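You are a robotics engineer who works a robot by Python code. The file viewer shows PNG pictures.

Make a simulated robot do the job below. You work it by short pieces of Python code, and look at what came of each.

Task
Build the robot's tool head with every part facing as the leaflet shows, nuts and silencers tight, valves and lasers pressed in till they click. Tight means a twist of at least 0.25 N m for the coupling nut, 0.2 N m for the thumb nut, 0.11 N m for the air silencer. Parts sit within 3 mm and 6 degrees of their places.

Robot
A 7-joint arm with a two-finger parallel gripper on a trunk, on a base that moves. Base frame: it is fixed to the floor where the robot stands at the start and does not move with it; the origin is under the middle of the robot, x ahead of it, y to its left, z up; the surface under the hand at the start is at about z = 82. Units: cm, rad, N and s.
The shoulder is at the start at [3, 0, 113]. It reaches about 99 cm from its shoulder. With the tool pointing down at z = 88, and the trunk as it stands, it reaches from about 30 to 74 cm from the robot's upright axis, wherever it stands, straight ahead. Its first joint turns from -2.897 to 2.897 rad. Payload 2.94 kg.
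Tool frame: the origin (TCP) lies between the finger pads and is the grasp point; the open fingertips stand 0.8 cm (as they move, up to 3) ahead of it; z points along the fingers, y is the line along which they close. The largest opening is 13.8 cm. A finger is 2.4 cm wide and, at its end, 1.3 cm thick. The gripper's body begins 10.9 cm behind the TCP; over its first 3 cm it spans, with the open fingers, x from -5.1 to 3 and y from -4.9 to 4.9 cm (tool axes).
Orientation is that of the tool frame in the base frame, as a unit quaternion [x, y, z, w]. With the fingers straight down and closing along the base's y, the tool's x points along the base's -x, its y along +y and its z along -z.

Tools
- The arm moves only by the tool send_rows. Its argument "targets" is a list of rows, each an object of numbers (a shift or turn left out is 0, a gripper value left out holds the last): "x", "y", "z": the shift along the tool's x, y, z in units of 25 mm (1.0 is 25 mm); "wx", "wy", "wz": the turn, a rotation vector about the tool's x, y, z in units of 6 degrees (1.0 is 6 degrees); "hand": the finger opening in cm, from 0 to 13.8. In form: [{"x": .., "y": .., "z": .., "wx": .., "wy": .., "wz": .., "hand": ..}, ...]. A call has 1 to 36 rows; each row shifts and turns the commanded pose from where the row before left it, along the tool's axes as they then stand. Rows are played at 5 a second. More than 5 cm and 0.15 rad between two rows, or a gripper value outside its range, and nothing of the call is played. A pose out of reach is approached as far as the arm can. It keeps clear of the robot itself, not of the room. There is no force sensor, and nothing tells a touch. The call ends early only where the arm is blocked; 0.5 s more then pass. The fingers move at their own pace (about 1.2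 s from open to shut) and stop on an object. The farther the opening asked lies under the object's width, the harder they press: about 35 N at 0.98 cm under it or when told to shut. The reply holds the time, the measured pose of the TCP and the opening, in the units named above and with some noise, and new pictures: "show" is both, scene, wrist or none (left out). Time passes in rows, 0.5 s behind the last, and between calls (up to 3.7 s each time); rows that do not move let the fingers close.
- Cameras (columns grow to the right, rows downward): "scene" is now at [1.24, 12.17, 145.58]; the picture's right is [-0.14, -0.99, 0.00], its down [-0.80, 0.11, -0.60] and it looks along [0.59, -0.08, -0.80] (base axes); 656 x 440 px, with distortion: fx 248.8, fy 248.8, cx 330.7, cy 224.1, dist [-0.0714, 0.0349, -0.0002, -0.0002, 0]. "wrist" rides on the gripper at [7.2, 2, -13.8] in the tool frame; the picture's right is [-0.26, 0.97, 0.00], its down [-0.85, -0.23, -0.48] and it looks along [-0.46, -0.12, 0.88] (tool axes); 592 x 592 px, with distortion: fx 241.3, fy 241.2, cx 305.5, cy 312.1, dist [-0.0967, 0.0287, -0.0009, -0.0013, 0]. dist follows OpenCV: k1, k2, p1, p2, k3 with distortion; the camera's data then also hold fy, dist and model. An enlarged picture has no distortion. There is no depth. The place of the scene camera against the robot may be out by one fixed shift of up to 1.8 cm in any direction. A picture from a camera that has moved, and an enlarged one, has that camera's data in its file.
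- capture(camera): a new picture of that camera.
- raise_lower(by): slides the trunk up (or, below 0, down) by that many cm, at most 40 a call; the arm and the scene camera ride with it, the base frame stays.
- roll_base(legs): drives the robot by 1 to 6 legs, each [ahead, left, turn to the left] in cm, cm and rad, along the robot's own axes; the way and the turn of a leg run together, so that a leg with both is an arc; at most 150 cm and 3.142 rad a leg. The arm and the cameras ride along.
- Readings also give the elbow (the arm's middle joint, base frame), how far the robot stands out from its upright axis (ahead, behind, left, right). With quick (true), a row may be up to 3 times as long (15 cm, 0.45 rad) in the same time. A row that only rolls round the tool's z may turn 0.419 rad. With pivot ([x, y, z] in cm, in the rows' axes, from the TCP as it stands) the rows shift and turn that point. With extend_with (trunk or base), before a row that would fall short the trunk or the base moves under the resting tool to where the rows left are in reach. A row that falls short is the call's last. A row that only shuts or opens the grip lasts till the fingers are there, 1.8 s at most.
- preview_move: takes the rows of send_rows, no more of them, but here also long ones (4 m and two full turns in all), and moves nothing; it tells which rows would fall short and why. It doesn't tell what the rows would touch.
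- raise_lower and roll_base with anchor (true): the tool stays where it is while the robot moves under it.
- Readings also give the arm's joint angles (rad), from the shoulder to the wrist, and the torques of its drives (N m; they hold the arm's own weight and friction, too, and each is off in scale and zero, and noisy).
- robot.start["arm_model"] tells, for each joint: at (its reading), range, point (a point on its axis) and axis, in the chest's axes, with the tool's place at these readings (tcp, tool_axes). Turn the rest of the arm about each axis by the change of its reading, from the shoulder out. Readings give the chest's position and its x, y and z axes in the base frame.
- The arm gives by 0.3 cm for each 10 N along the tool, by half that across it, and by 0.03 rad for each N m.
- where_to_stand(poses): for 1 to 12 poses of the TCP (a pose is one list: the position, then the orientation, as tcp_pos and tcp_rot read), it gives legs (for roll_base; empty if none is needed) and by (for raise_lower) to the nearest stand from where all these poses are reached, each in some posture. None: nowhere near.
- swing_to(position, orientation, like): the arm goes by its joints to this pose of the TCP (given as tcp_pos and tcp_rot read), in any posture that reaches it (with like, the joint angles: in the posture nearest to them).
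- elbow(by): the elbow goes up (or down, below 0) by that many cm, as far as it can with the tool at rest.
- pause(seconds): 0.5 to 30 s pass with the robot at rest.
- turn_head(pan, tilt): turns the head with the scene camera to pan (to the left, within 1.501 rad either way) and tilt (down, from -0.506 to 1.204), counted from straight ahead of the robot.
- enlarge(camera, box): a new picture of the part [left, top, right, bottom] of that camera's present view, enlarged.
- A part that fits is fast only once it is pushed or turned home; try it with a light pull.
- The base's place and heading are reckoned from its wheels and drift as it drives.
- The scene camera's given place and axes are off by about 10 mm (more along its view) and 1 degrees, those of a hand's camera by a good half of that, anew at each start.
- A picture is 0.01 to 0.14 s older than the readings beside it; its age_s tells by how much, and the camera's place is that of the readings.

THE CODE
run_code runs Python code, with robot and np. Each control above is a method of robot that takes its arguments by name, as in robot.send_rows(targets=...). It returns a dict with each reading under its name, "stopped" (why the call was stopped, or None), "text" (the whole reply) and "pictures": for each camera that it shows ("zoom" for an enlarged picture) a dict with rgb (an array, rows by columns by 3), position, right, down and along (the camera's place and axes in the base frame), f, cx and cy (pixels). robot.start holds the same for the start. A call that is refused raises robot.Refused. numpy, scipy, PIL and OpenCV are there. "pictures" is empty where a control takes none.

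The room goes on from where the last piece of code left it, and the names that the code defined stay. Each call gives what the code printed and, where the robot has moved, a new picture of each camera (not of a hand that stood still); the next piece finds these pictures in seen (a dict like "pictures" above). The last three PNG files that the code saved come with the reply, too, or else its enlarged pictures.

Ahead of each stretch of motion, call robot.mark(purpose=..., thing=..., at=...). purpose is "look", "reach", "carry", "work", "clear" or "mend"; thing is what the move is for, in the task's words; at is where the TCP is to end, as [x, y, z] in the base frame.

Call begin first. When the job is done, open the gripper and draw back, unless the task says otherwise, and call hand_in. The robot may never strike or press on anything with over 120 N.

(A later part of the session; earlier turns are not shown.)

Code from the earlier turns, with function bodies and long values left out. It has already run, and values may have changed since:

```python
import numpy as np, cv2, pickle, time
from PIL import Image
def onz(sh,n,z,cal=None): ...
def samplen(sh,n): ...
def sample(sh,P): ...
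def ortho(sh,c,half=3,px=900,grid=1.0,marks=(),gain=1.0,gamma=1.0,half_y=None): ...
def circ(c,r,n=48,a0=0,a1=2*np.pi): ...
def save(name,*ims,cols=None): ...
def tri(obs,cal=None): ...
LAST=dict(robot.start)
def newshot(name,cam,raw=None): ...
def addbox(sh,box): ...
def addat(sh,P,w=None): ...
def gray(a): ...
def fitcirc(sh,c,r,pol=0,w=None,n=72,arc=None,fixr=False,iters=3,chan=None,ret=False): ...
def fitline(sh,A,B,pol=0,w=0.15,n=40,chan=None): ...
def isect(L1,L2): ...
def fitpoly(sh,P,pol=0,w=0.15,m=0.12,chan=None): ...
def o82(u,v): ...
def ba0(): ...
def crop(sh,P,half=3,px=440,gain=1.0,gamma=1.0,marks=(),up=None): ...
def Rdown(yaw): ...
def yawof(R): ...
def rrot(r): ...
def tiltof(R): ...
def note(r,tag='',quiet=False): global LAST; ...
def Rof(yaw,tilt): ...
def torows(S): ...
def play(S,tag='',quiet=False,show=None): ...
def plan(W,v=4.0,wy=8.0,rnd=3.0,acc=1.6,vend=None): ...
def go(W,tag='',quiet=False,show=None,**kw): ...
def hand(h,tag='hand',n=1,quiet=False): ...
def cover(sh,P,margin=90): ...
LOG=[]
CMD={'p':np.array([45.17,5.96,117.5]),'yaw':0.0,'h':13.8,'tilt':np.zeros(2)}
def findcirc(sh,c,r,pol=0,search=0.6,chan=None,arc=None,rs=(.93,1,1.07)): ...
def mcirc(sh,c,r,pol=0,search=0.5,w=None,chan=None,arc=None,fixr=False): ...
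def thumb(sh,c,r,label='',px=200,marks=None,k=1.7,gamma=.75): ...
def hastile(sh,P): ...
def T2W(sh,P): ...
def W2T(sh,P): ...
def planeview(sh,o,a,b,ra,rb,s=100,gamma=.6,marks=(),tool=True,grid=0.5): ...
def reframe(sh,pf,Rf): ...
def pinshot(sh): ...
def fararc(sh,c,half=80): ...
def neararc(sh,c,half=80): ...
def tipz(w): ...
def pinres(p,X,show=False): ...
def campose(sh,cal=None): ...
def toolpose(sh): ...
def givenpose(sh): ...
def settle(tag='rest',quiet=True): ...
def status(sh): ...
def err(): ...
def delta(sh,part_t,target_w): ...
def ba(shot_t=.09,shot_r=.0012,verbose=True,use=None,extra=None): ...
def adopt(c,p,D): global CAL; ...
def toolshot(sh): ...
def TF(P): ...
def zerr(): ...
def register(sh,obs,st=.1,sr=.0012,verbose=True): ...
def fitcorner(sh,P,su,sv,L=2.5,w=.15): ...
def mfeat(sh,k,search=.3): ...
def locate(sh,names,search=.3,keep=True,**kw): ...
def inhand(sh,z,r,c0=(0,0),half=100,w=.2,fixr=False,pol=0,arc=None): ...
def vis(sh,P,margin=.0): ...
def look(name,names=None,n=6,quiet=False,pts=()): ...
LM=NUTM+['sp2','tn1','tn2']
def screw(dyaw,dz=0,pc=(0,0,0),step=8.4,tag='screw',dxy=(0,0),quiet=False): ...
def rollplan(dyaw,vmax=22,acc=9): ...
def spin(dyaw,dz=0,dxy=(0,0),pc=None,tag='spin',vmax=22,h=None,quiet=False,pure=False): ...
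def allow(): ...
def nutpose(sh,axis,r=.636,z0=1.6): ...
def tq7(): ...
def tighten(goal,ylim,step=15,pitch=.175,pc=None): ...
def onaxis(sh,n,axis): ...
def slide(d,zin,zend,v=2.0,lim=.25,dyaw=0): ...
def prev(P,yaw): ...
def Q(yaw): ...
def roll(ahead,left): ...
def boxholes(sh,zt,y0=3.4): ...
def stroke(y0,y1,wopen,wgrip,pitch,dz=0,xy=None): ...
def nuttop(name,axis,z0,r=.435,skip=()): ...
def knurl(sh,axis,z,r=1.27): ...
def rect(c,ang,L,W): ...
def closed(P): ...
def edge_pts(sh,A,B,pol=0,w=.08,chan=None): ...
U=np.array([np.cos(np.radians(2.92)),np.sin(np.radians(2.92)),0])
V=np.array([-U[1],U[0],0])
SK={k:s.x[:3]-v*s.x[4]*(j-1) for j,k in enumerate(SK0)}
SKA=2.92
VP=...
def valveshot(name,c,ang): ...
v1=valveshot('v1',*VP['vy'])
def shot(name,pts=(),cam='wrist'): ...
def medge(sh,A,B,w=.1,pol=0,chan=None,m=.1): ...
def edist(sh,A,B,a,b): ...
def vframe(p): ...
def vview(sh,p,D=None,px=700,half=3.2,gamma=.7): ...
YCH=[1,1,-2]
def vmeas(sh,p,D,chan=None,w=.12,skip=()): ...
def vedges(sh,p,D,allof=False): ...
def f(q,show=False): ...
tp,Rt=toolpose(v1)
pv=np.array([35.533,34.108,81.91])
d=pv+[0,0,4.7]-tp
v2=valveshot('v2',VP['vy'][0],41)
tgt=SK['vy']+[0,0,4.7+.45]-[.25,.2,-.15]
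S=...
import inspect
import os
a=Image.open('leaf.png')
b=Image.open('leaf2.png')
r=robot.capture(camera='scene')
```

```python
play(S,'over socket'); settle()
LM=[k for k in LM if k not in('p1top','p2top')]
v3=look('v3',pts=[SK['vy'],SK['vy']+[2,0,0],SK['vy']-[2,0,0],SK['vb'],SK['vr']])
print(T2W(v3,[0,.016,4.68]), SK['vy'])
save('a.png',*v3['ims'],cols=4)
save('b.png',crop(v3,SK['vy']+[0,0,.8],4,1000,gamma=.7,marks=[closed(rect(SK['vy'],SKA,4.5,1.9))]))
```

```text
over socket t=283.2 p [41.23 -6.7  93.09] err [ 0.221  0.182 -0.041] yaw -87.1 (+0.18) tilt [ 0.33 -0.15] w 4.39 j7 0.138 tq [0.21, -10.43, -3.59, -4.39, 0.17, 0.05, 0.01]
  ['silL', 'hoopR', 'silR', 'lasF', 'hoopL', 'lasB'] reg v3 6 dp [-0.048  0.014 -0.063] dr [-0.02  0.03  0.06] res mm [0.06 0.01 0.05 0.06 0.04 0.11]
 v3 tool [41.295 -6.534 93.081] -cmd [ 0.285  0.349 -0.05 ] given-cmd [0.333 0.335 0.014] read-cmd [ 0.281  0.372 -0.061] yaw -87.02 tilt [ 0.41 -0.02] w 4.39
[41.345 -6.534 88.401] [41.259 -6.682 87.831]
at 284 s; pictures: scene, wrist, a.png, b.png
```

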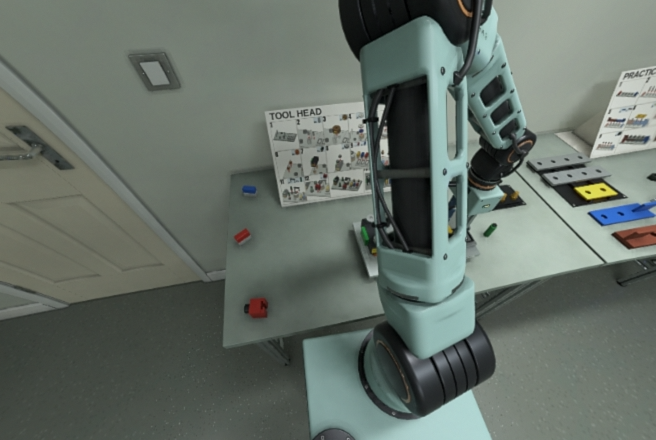

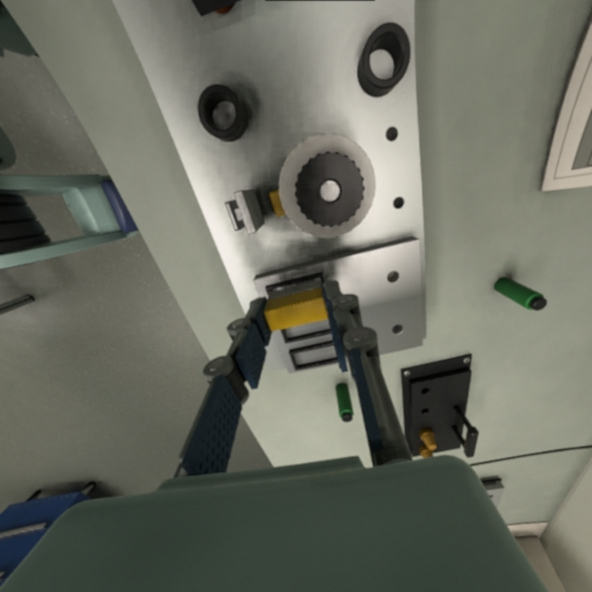

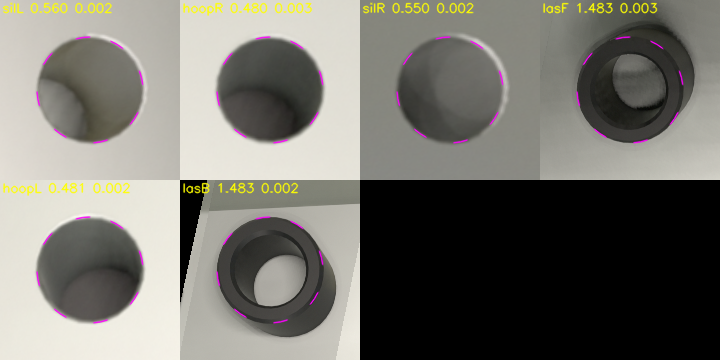

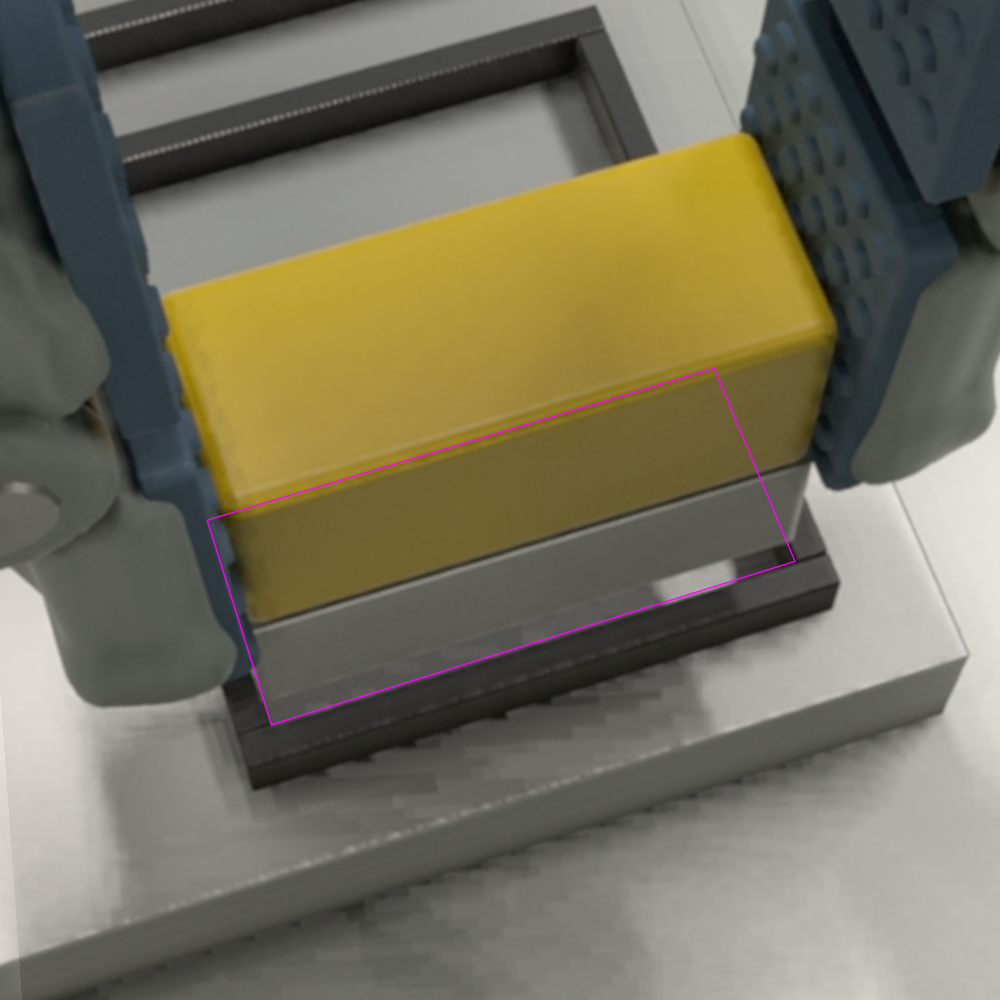

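```python
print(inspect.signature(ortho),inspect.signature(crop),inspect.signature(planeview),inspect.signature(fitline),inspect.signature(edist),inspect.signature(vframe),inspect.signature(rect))
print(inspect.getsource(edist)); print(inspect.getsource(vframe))
for P in rect(SK['vb'],SKA,6,11): cover(v3,P,15)
cover(v3,SK['vb'],15)
mk=[closed(rect(SK[k],SKA,4.5,1.9)) for k in SK]
pb=T2W(v3,[0,.016,4.68]); pv=[*pb,-87.02+90,0,0]
save('a.png',crop(v3,SK['vb'],6,1400,gamma=.7,marks=[np.linspace(a,b,12)[i:i+2] for m in mk for a,b in zip(m[:-1],m[1:]) for i in range(0,12,2)]))
save('b.png',vview(v3,pv,px=1200))
```

```text
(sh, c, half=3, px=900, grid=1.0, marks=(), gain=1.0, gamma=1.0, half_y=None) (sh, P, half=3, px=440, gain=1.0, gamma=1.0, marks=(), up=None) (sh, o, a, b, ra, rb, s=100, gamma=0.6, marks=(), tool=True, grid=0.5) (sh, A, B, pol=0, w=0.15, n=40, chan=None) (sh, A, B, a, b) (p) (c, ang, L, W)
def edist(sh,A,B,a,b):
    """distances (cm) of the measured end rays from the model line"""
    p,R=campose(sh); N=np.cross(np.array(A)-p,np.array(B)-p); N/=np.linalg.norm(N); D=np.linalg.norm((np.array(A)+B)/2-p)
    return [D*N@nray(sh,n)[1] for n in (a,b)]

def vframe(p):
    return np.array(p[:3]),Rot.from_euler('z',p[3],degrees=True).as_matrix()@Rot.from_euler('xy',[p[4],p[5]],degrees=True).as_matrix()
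at 284 s; pictures: a.png, b.png
```

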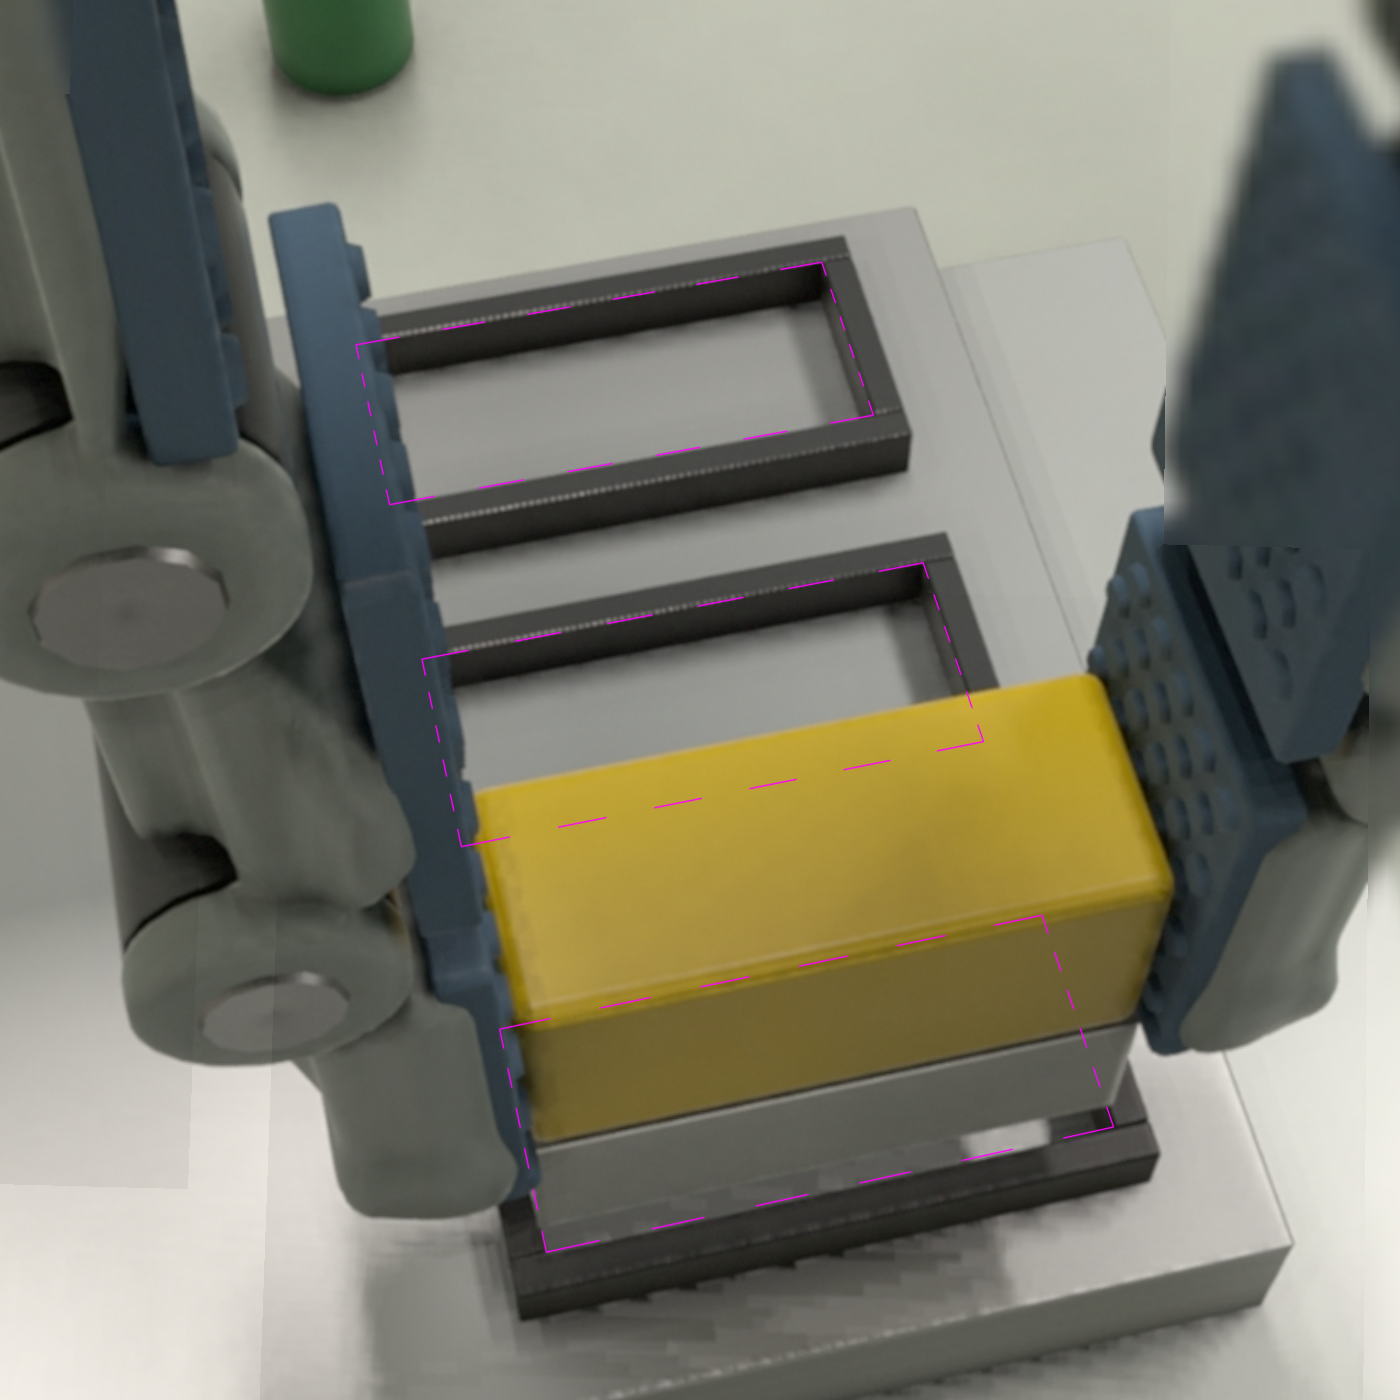

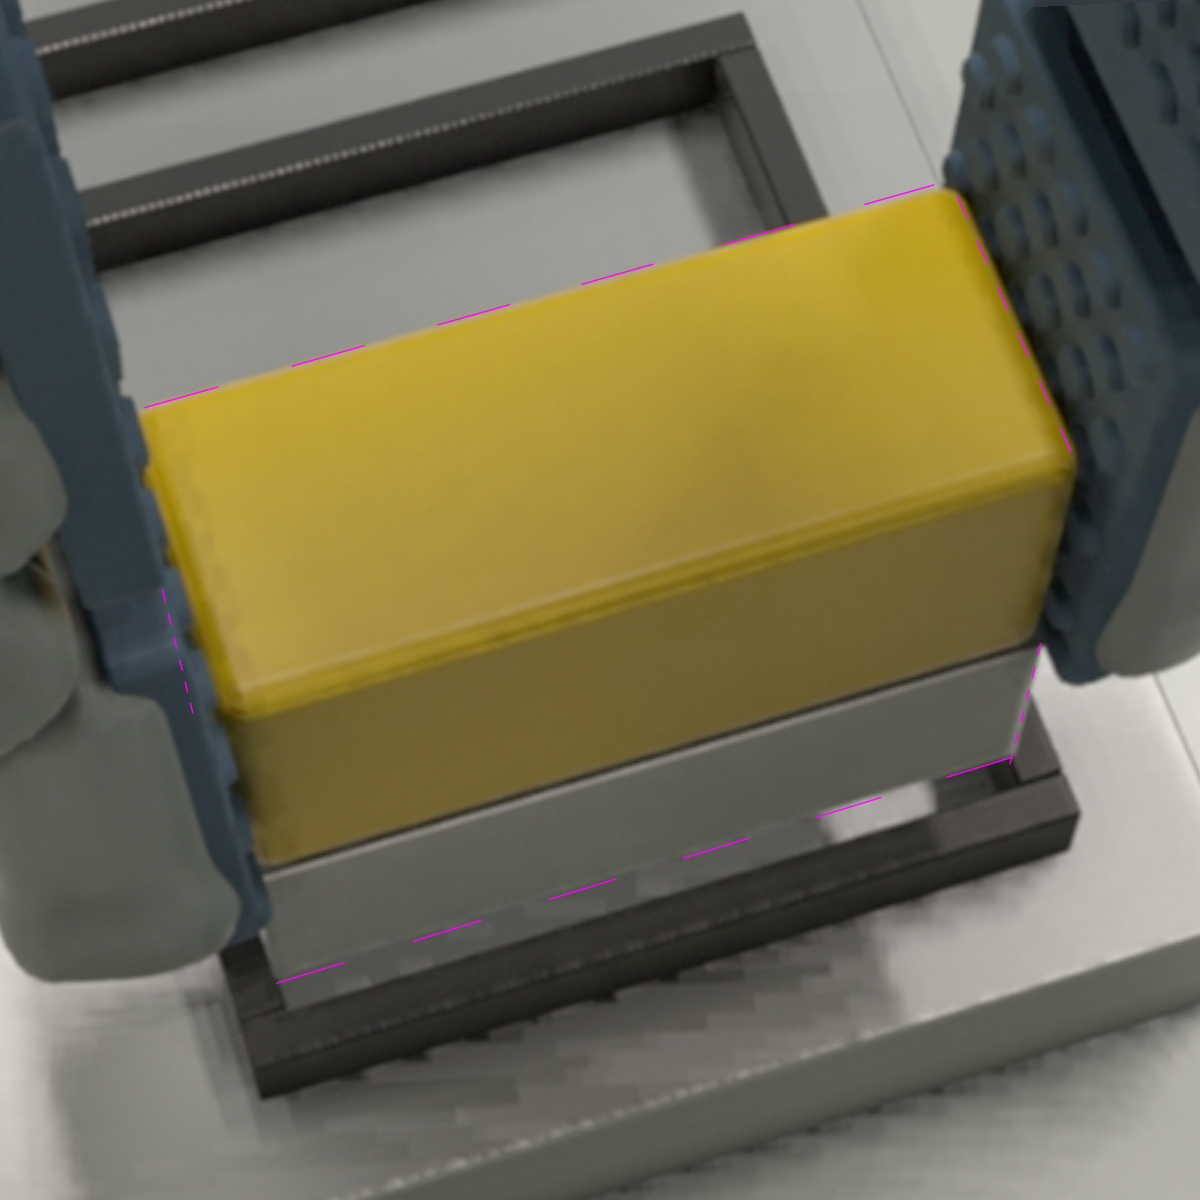

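```python
def skedges(q):
    cx,cy,Wi,Wo,Li,Lo,zt=q; zf=87.23; E={}
    for k,off in (('vy',3.6),('vb',0),('vr',-3.6)):
        W=lambda u,v,z:np.array([cx,cy,0])+np.array([*(U[:2]*u+V[:2]*(v+off)),z])
        if k!='vy':
            E[k,'farout']=(W(-2.0,-Wo/2,zt),W(1.2,-Wo/2,zt))
            E[k,'farfloor']=(W(-2.0,-Wi/2,zf),W(1.2,-Wi/2,zf))
            E[k,'frontout']=(W(-Lo/2,-1.1,zt),W(-Lo/2,(.0 if k=='vb' else 1.0),zt))
        if k=='vr':
            E[k,'nearin']=(W(-1.6,Wi/2,zt),W(1.6,Wi/2,zt))
            E[k,'nearbot']=(W(-2.3,Wo/2,zf),W(1.6,Wo/2,zf))
        if k=='vy':
            E[k,'nearbot']=(W(-2.3,Wo/2,zf),W(-.5,Wo/2,zf))
            E[k,'backout']=(W(Lo/2,.6,zt),W(Lo/2,1.2,zt))
            E[k,'frontout']=(W(-Lo/2,.5,zt),W(-Lo/2,1.2,zt))
    return E
q0=[*SK['vb'][:2],1.9,2.5,4.5,5.1,87.83]
Ms={}
for k,(A,B) in skedges(q0).items():
    a,b,res=medge(v3,A,B,.1); Ms[k]=(a,b); print(k,np.round(edist(v3,A,B,a,b),3),round(res,4))
mk=[np.array([onz(v3,a,87.83),onz(v3,b,87.83)]) for a,b in Ms.values()]
save('a.png',crop(v3,SK['vb'],6,1400,gamma=.7,marks=mk))
```

```text
('vy', 'nearbot') [0.01  0.008] 0.002
('vy', 'backout') [-0.009 -0.008] 0.0014
('vy', 'frontout') [0.009 0.01 ] 0.0011
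('vb', 'farout') [-0.014 -0.013] 0.0005
('vb', 'farfloor') [0.018 0.02 ] 0.0017
('vb', 'frontout') [0.008 0.006] 0.0007
('vr', 'farout') [-0.013 -0.008] 0.0009
('vr', 'farfloor') [0.026 0.029] 0.0017
('vr', 'frontout') [0.004 0.005] 0.0007
('vr', 'nearin') [-0.013 -0.009] 0.0008
('vr', 'nearbot') [0.021 0.026] 0.0011
at 284 s; pictures: a.png
```

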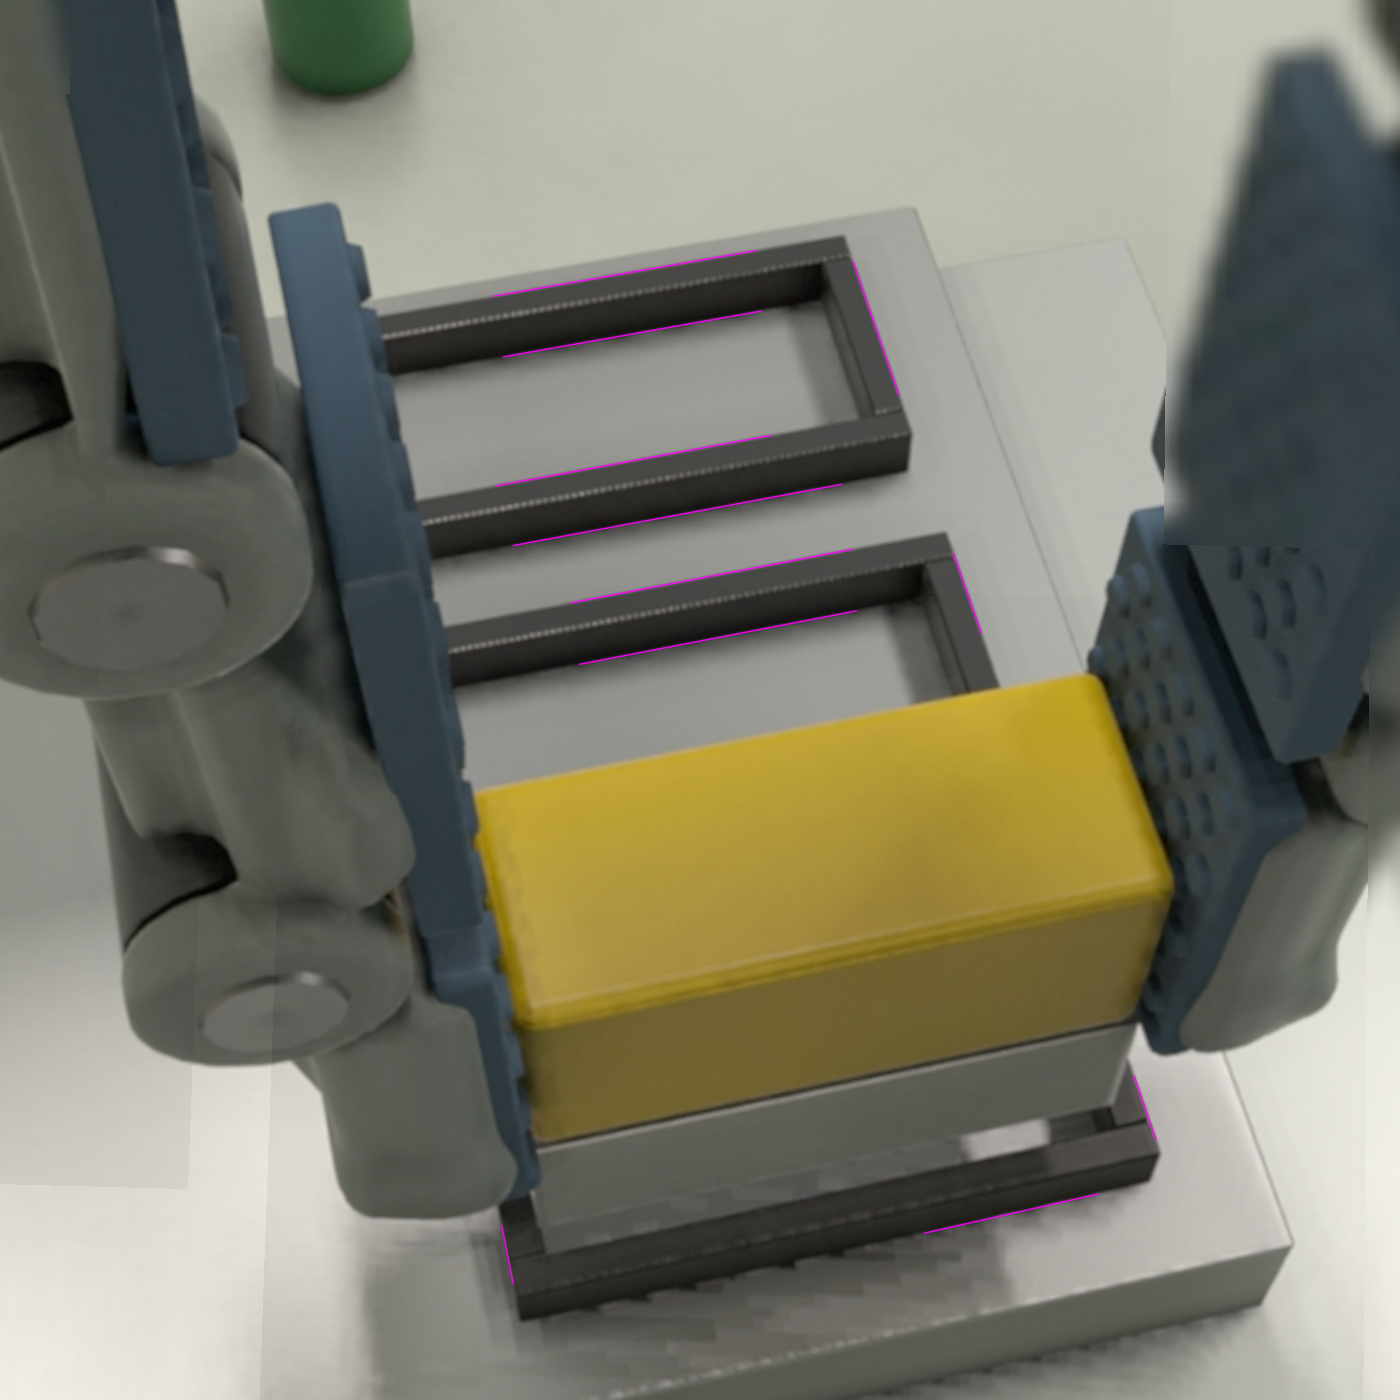

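```python
d=delta(v3,[0,.016,4.68],SK['vy']); print(d)
go([dict(p=CMD['p']+[d[0],d[1],-.38],v=.5)],'corr'); settle()
v4=look('v4',pts=[SK['vy'],SK['vy']+[2,0,0],SK['vy']-[2,0,0]])
d=delta(v4,[0,.016,4.68],SK['vy']); print(d)
```

```text
[-0.085 -0.148 -0.571]
corr t=284.4 p [41.21 -6.87 92.58] err [ 0.286  0.16  -0.171] yaw -87.1 (+0.18) tilt [ 0.33 -0.15] w 4.39 j7 0.127 tq [0.0, -9.63, -3.86, -4.48, 0.17, -0.03, 0.11]
  ['silL', 'hoopR', 'silR', 'lasF', 'hoopL', 'lasB'] reg v4 6 dp [-0.088  0.181 -0.119] dr [-0.02  0.01  0.09] res mm [0.05 0.03 0.03 0.04 0.07 0.14]
 v4 tool [41.298 -6.654 92.662] -cmd [ 0.374  0.376 -0.089] given-cmd [0.462 0.195 0.03 ] read-cmd [ 0.356  0.34  -0.181] yaw -87.01 tilt [0.33 0.02] w 4.39
[-0.082 -0.031 -0.152]
at 285 s; pictures: scene, wrist, 859_zoom.png, 860_zoom.png, 861_zoom.png
```

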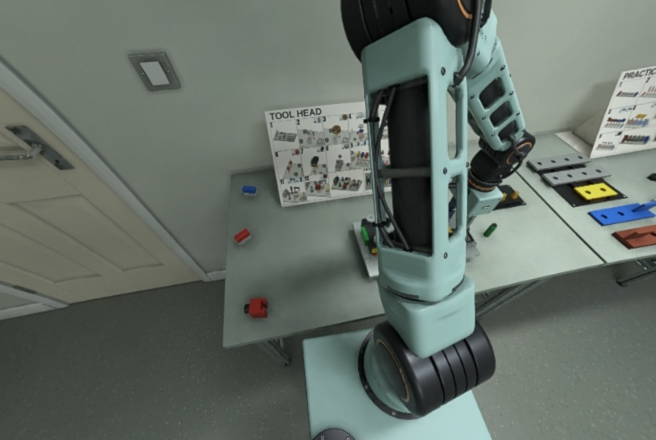

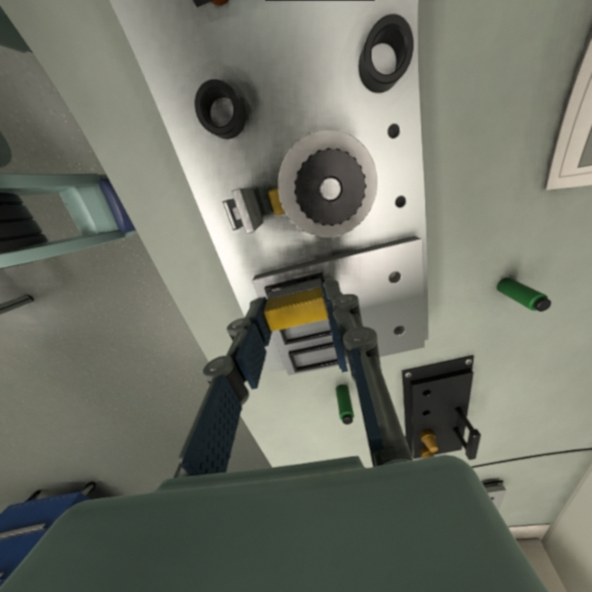

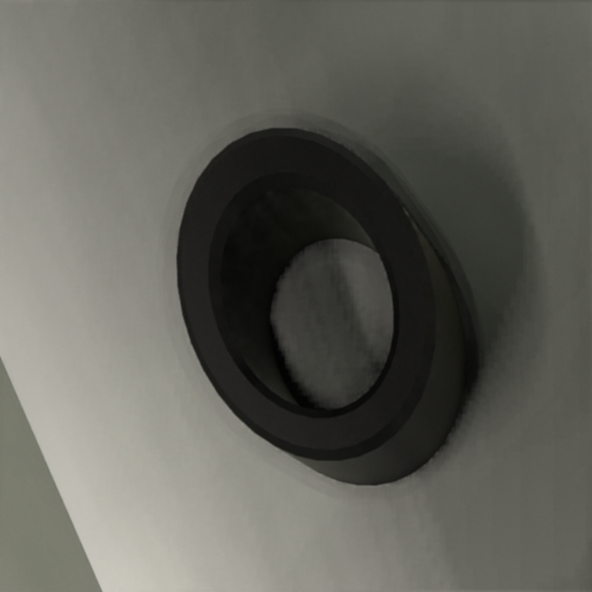

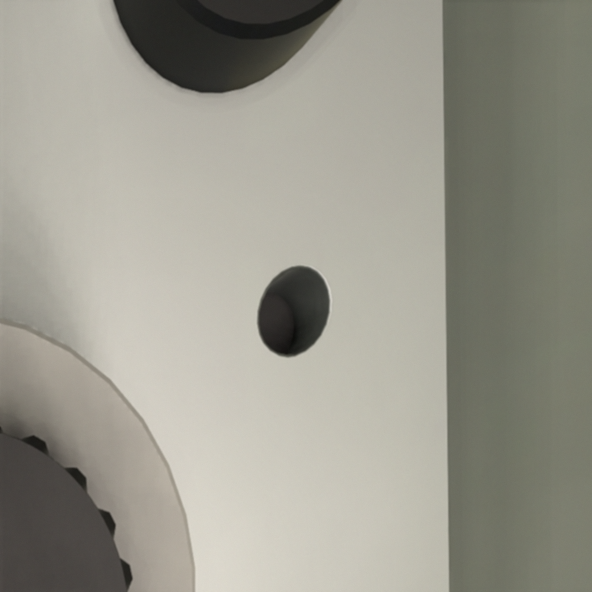

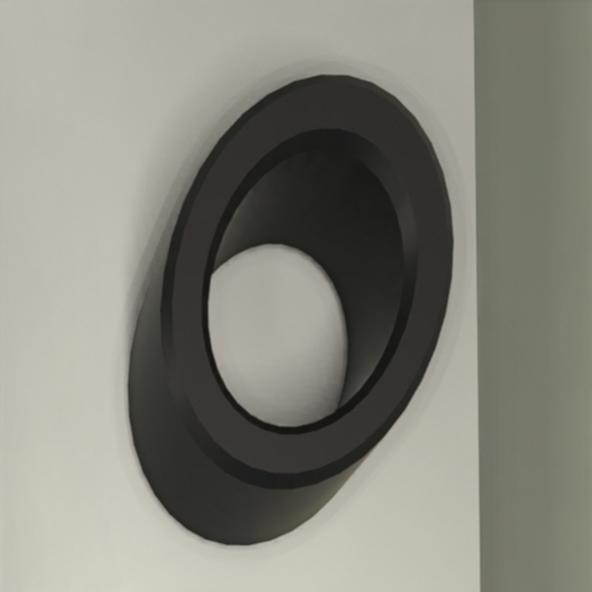

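```python
p0=CMD['p'].copy()
go([dict(p=p0+[-.10,-.03,-.03],v=.4,r=.05),dict(z=p0[2]-.75,v=.5)],'enter'); settle()
v5=look('v5',pts=[SK['vy'],SK['vy']+[2,0,0],SK['vy']-[2,0,0]])
d=delta(v5,[0,.016,4.68],SK['vy']-[0,0,.6]); print(d)
pv=[*T2W(v5,[0,.016,4.68]),SKA,0,0]
save('b.png',vview(v5,pv,px=1100))
```

```text
enter t=285.5 p [41.11 -6.89 92.01] err [0.286 0.17  0.009] yaw -87.1 (+0.18) tilt [ 0.33 -0.15] w 4.39 j7 0.113 tq [0.6, -9.91, -3.23, -3.45, -0.09, 0.28, 0.04]
  ['silL', 'hoopR', 'silR', 'lasF', 'hoopL', 'lasB'] reg v5 6 dp [ 0.062  0.098 -0.103] dr [-0.07  0.01  0.17] res mm [0.04 0.04 0.03 0.02 0.11 0.18]
 v5 tool [41.227 -6.666 91.959] -cmd [ 0.403  0.394 -0.042] given-cmd [0.341 0.296 0.061] read-cmd [0.356 0.34  0.009] yaw -87.02 tilt [ 0.34 -0.03] w 4.39
[-0.011 -0.014 -0.048]
at 286 s; pictures: scene, wrist, b.png
```

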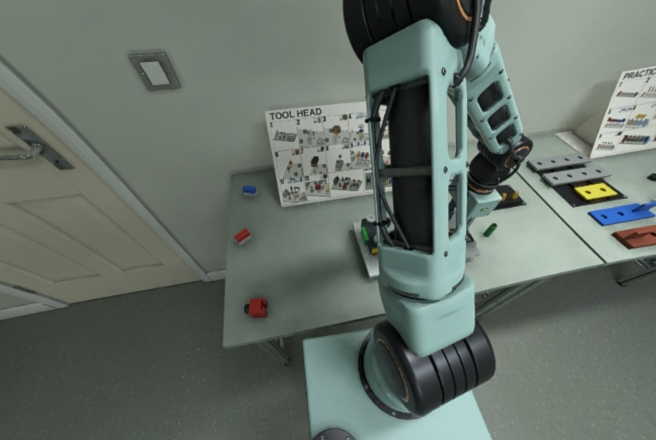

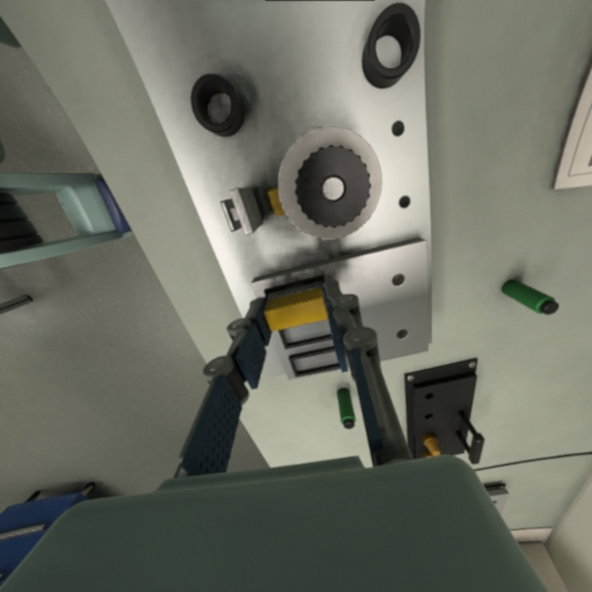

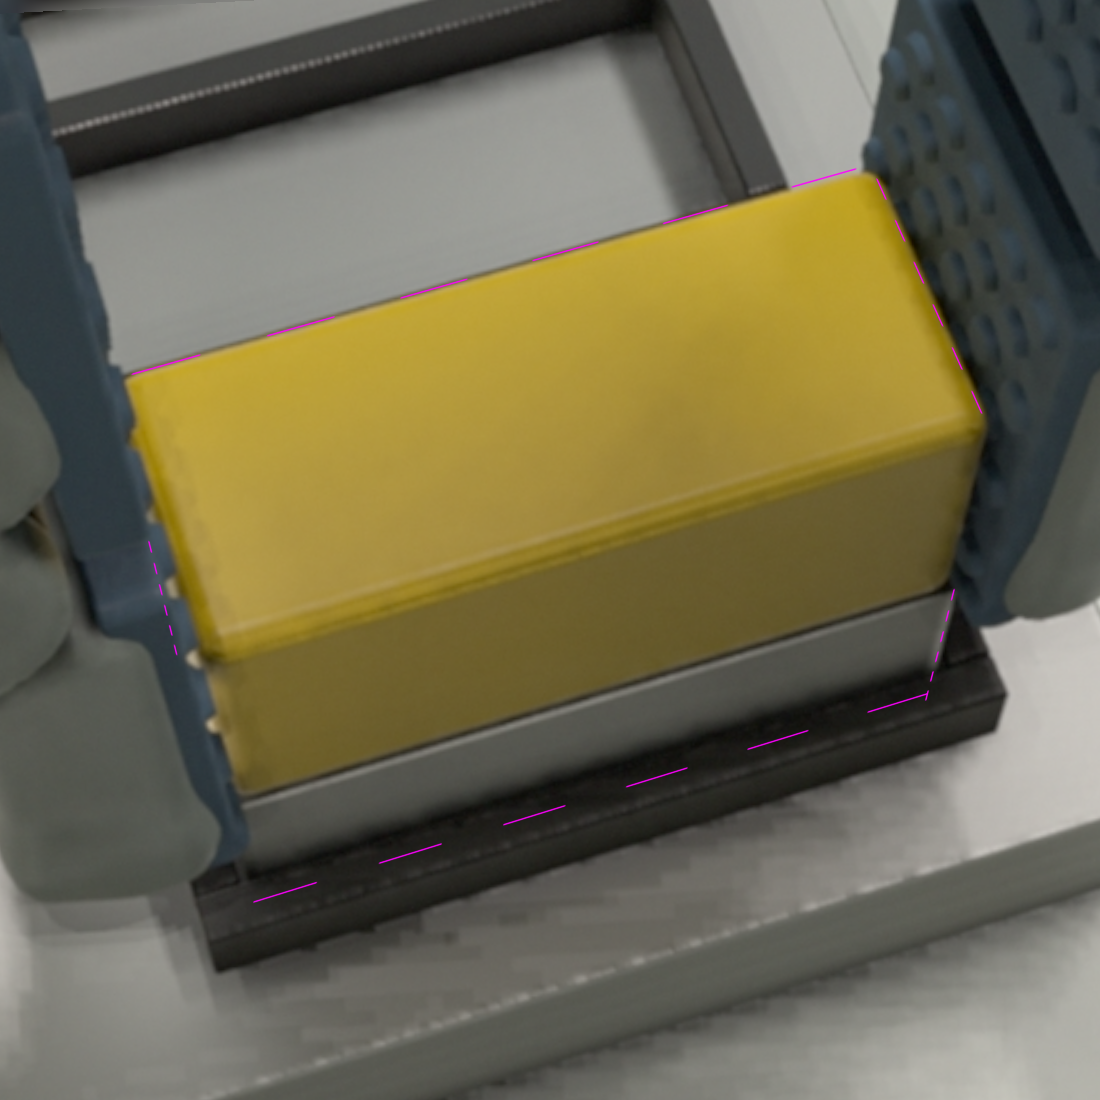

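```python
robot.mark(purpose='work',thing='yellow valve',at=[41.2,-6.7,91.8])
zc=CMD['p'][2]
go([dict(z=zc-.85,v=.8)],'press'); settle()
v6=look('v6',pts=[SK['vy'],SK['vy']+[2,0,0],SK['vy']-[2,0,0]])
d=delta(v6,[0,.016,4.68],SK['vy']-[0,0,.6]); print(d)
pv=[*T2W(v6,[0,.016,4.68]),SKA,0,0]
save('b.png',vview(v6,pv,px=1100))
```

```text
press t=286.6 p [41.11 -6.89 92.01] err [0.286 0.17  0.859] yaw -87.1 (+0.18) tilt [ 0.33 -0.15] w 4.39 j7 0.112 tq [1.8, -4.04, -0.68, 0.94, -0.33, -0.57, 0.0]
  ['silL', 'hoopR', 'silR', 'lasF', 'hoopL', 'lasB'] reg v6 6 dp [ 0.058  0.109 -0.114] dr [-0.09  0.01  0.17] res mm [0.04 0.05 0.04 0.02 0.11 0.17]
 v6 tool [41.222 -6.663 91.955] -cmd [0.398 0.397 0.805] given-cmd [0.34  0.288 0.919] read-cmd [0.356 0.34  0.859] yaw -87.03 tilt [ 0.39 -0.04] w 4.39
[-0.01  -0.016 -0.045]
at 287 s; pictures: scene, wrist, b.png
```

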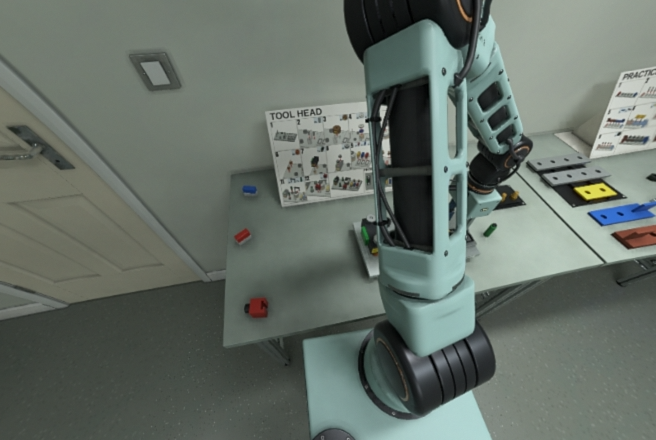

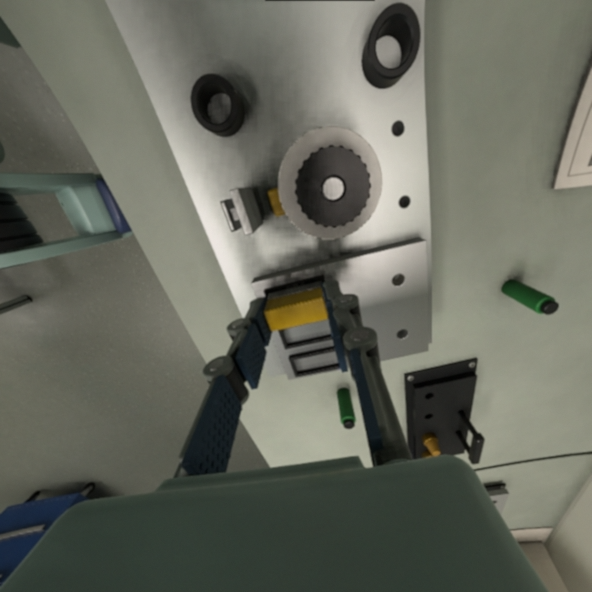

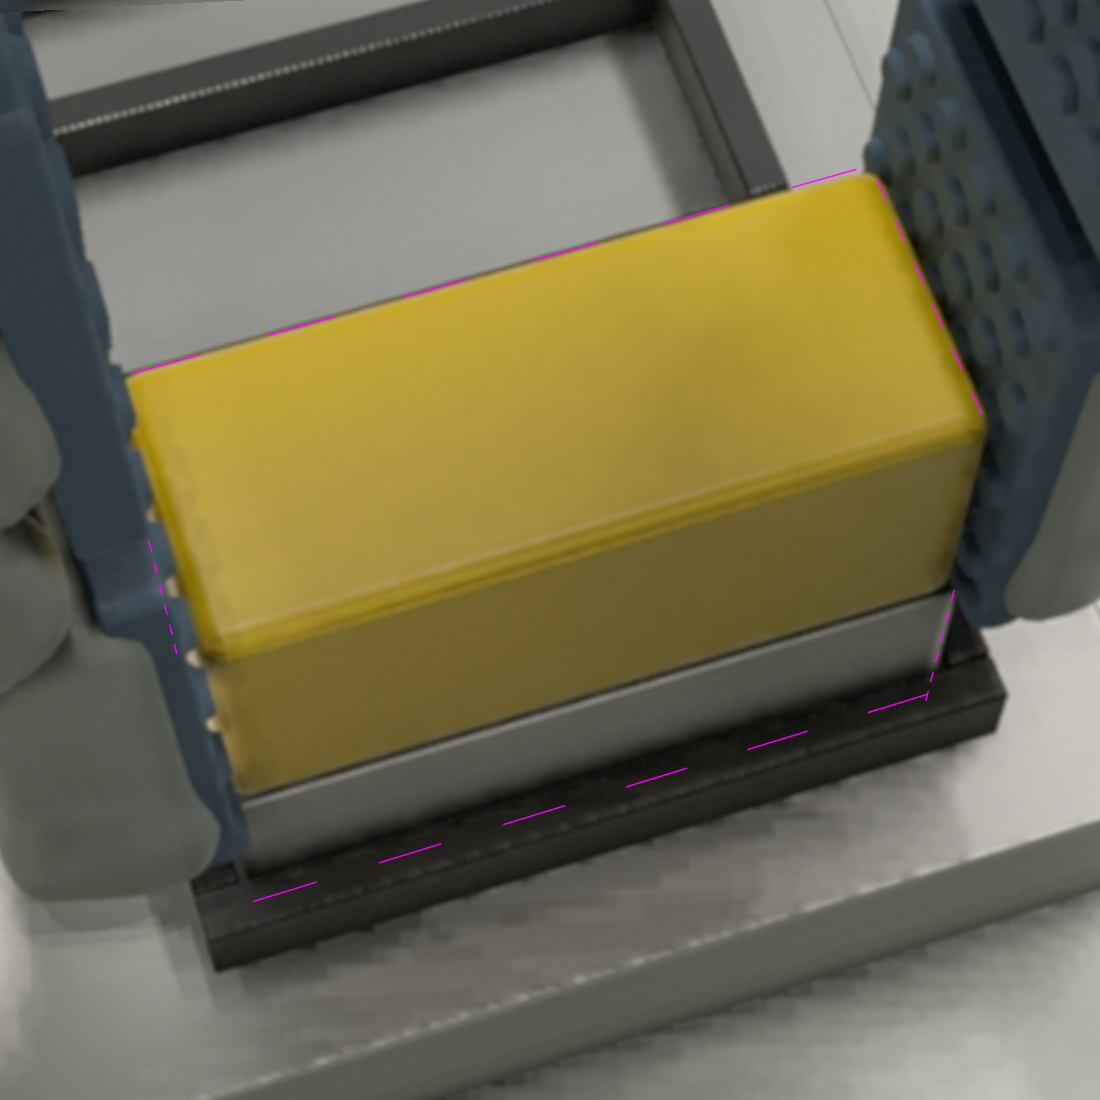

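```python
go([dict(z=zc+.33,v=1.2)],'pull'); settle()
v7=look('v7',pts=[SK['vy'],SK['vy']+[2,0,0],SK['vy']-[2,0,0]])
d=delta(v7,[0,.016,4.68],SK['vy']-[0,0,.6]); print(d)
pv=[*T2W(v7,[0,.016,4.68]),SKA,0,0]
save('b.png',vview(v7,pv,px=900))
```

```text
pull t=287.8 p [41.11 -6.89 92.01] err [ 0.286  0.17  -0.321] yaw -87.1 (+0.02) tilt [ 0.41 -0.07] w 4.39 j7 0.117 tq [0.5, -12.15, -5.39, -4.16, -0.61, 0.51, 0.03]
  ['silL', 'hoopR', 'silR', 'lasF', 'hoopL', 'lasB'] reg v7 6 dp [ 0.059  0.106 -0.107] dr [-0.09  0.01  0.17] res mm [0.04 0.05 0.04 0.02 0.11 0.16]
 v7 tool [41.223 -6.662 91.956] -cmd [ 0.399  0.399 -0.374] given-cmd [ 0.341  0.293 -0.268] read-cmd [ 0.356  0.34  -0.321] yaw -87.06 tilt [ 0.36 -0.06] w 4.39
[-0.01  -0.016 -0.046]
at 288 s; pictures: scene, wrist, b.png
```

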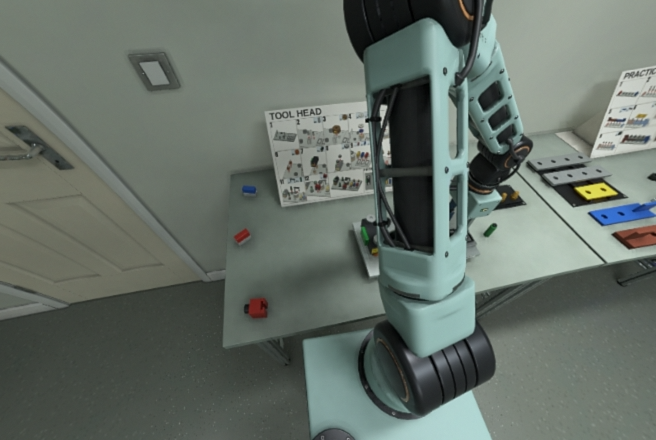

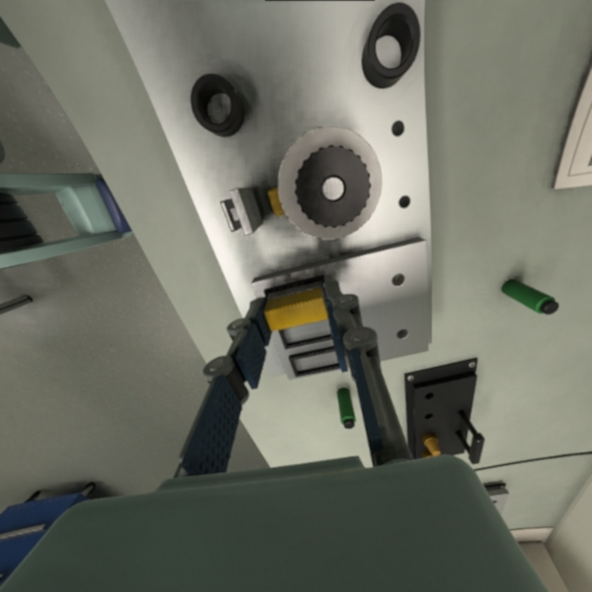

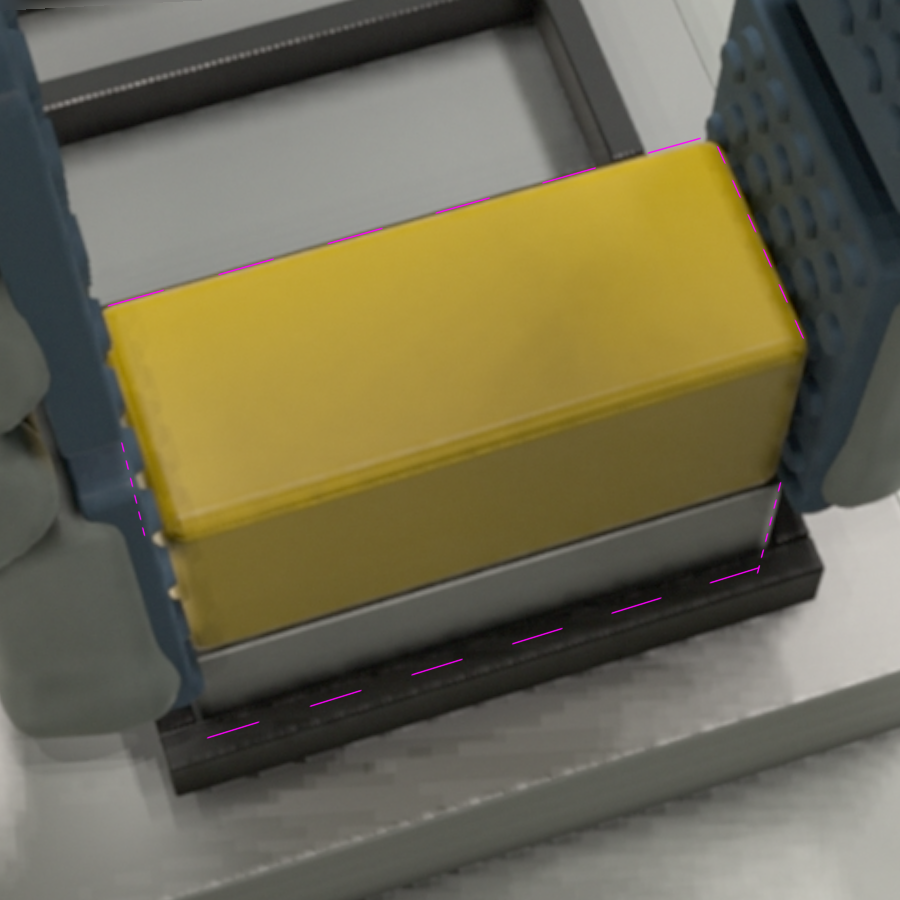

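```python
print(YCH)
robot.mark(purpose='clear',thing='yellow valve',at=[41.2,-6.7,98])
go([dict(z=zc-.02,v=1.0)],'relax'); hand(5.8)
robot.mark(purpose='reach',thing='blue valve',at=[72.75,49.7,86.6])
c,ang=VP['vb']
S=plan([dict(z=95.0,v=2.5),dict(z=99.5),dict(p=[62,37,99.5],yaw=-30),dict(p=[c[0]-.3,c[1]-.3,94],yaw=ang-90),dict(z=90.3,v=1.6)])
for s_ in S: print(np.round(s_[0],2),round(s_[1],1))
print(robot.preview_move(targets=torows(S))['text'][:400])
```

```text
[1, 1, -2]
relax t=288.7 p [41.11 -6.89 92.01] err [0.286 0.17  0.029] yaw -87.1 (+0.02) tilt [ 0.41 -0.07] w 4.39 j7 0.117 tq [1.16, -9.04, -4.06, -3.06, -0.51, 0.28, 0.03]
hand t=289.5 p [40.98 -6.81 91.79] err [ 0.156  0.25  -0.191] yaw -87.1 (+0.02) tilt [ 0.41 -0.07] w 5.79 j7 0.113 tq [0.1, -10.54, -3.83, -4.46, 0.09, 0.15, 0.04]
[40.82 -7.06 93.24] -87.1
[40.82 -7.06 95.68] -87.1
[41.01 -6.67 98.79] -86.6
[42.41 -3.77 99.5 ] -82.8
[44.1  -0.24 99.5 ] -78.3
[45.8  3.3 99.5] -73.7
[47.5   6.83 99.5 ] -69.1
[49.2  10.36 99.5 ] -64.5
[50.9 13.9 99.5] -59.9
[52.59 17.43 99.5 ] -55.4
[54.29 20.96 99.5 ] -50.8
[55.99 24.5  99.5 ] -46.2
[57.69 28.03 99.5 ] -41.6
[59.39 31.56 99.5 ] -37.0
[61.1  35.09 99.48] -32.5
[63.13 38.29 98.88] -28.5
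[65.5  41.15 97.66] -25.1
[67.89 43.99 96.4 ] -21.8
[70.27 46.81 95.15] -18.5
[71.93 48.78 94.08] -16.2
[72.39 49.33 92.92] -15.6
[72.45 49.4  91.42] -15.5
[72.45 49.4  90.3 ] -15.5
every row is in reach
at 290 s; pictures: scene, wrist
```

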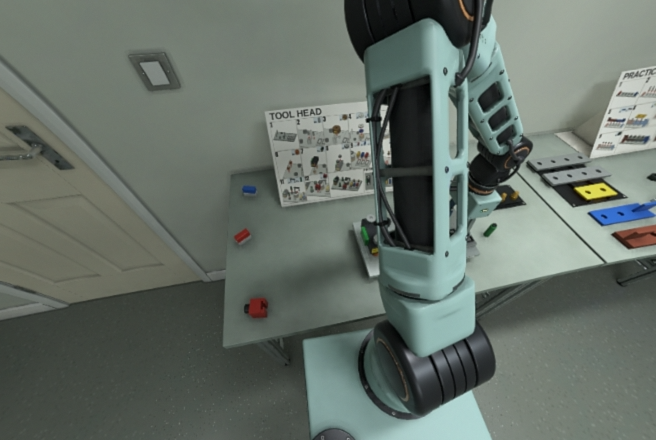

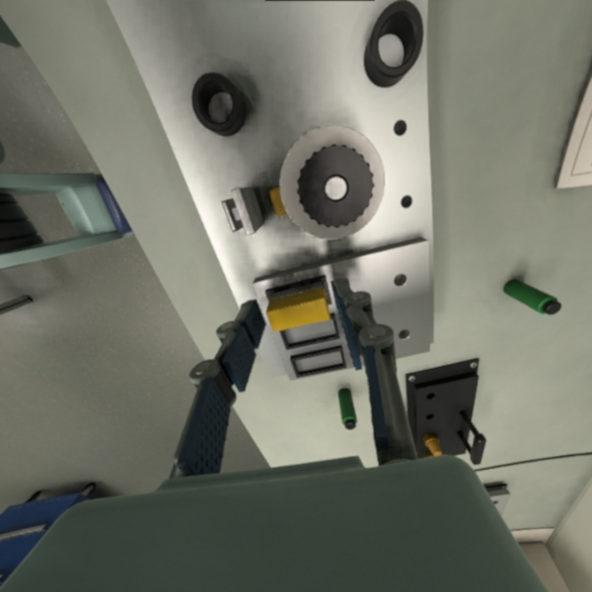

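```python
print(type(LOG[-1]),LOG[-1] if not isinstance(LOG[-1],dict) else list(LOG[-1].keys()))
print(len(LOG))
import dis
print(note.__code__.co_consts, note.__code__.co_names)
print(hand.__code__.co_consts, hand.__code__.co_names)
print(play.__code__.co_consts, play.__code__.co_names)
print(robot.pause.__doc__)
print(LAST['text'])
```

```text
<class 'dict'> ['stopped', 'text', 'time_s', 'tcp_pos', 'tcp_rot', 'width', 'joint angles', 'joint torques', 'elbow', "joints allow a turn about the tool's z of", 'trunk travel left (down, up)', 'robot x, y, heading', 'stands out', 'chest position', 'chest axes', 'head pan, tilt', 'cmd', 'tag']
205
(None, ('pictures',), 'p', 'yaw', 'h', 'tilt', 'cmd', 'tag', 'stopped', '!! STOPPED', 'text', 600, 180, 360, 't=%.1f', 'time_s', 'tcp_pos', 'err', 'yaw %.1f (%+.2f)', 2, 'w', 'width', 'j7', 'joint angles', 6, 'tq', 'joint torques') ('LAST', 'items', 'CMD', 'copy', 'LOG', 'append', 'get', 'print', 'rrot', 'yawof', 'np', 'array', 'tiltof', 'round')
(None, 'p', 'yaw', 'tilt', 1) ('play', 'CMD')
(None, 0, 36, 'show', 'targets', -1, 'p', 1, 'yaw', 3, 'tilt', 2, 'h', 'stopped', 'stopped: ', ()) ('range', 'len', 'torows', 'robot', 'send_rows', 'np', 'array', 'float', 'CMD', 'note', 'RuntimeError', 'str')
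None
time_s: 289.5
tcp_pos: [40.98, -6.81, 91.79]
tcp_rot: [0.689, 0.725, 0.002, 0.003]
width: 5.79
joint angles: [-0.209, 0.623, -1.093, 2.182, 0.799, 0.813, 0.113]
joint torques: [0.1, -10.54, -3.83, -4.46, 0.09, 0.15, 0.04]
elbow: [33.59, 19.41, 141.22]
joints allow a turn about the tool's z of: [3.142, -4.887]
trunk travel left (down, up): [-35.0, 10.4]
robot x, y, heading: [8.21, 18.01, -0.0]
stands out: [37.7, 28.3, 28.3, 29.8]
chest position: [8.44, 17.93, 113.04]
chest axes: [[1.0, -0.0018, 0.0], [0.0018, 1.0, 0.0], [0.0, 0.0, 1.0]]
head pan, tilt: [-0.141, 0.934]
at 290 s; pictures: none, as the robot has not moved
```

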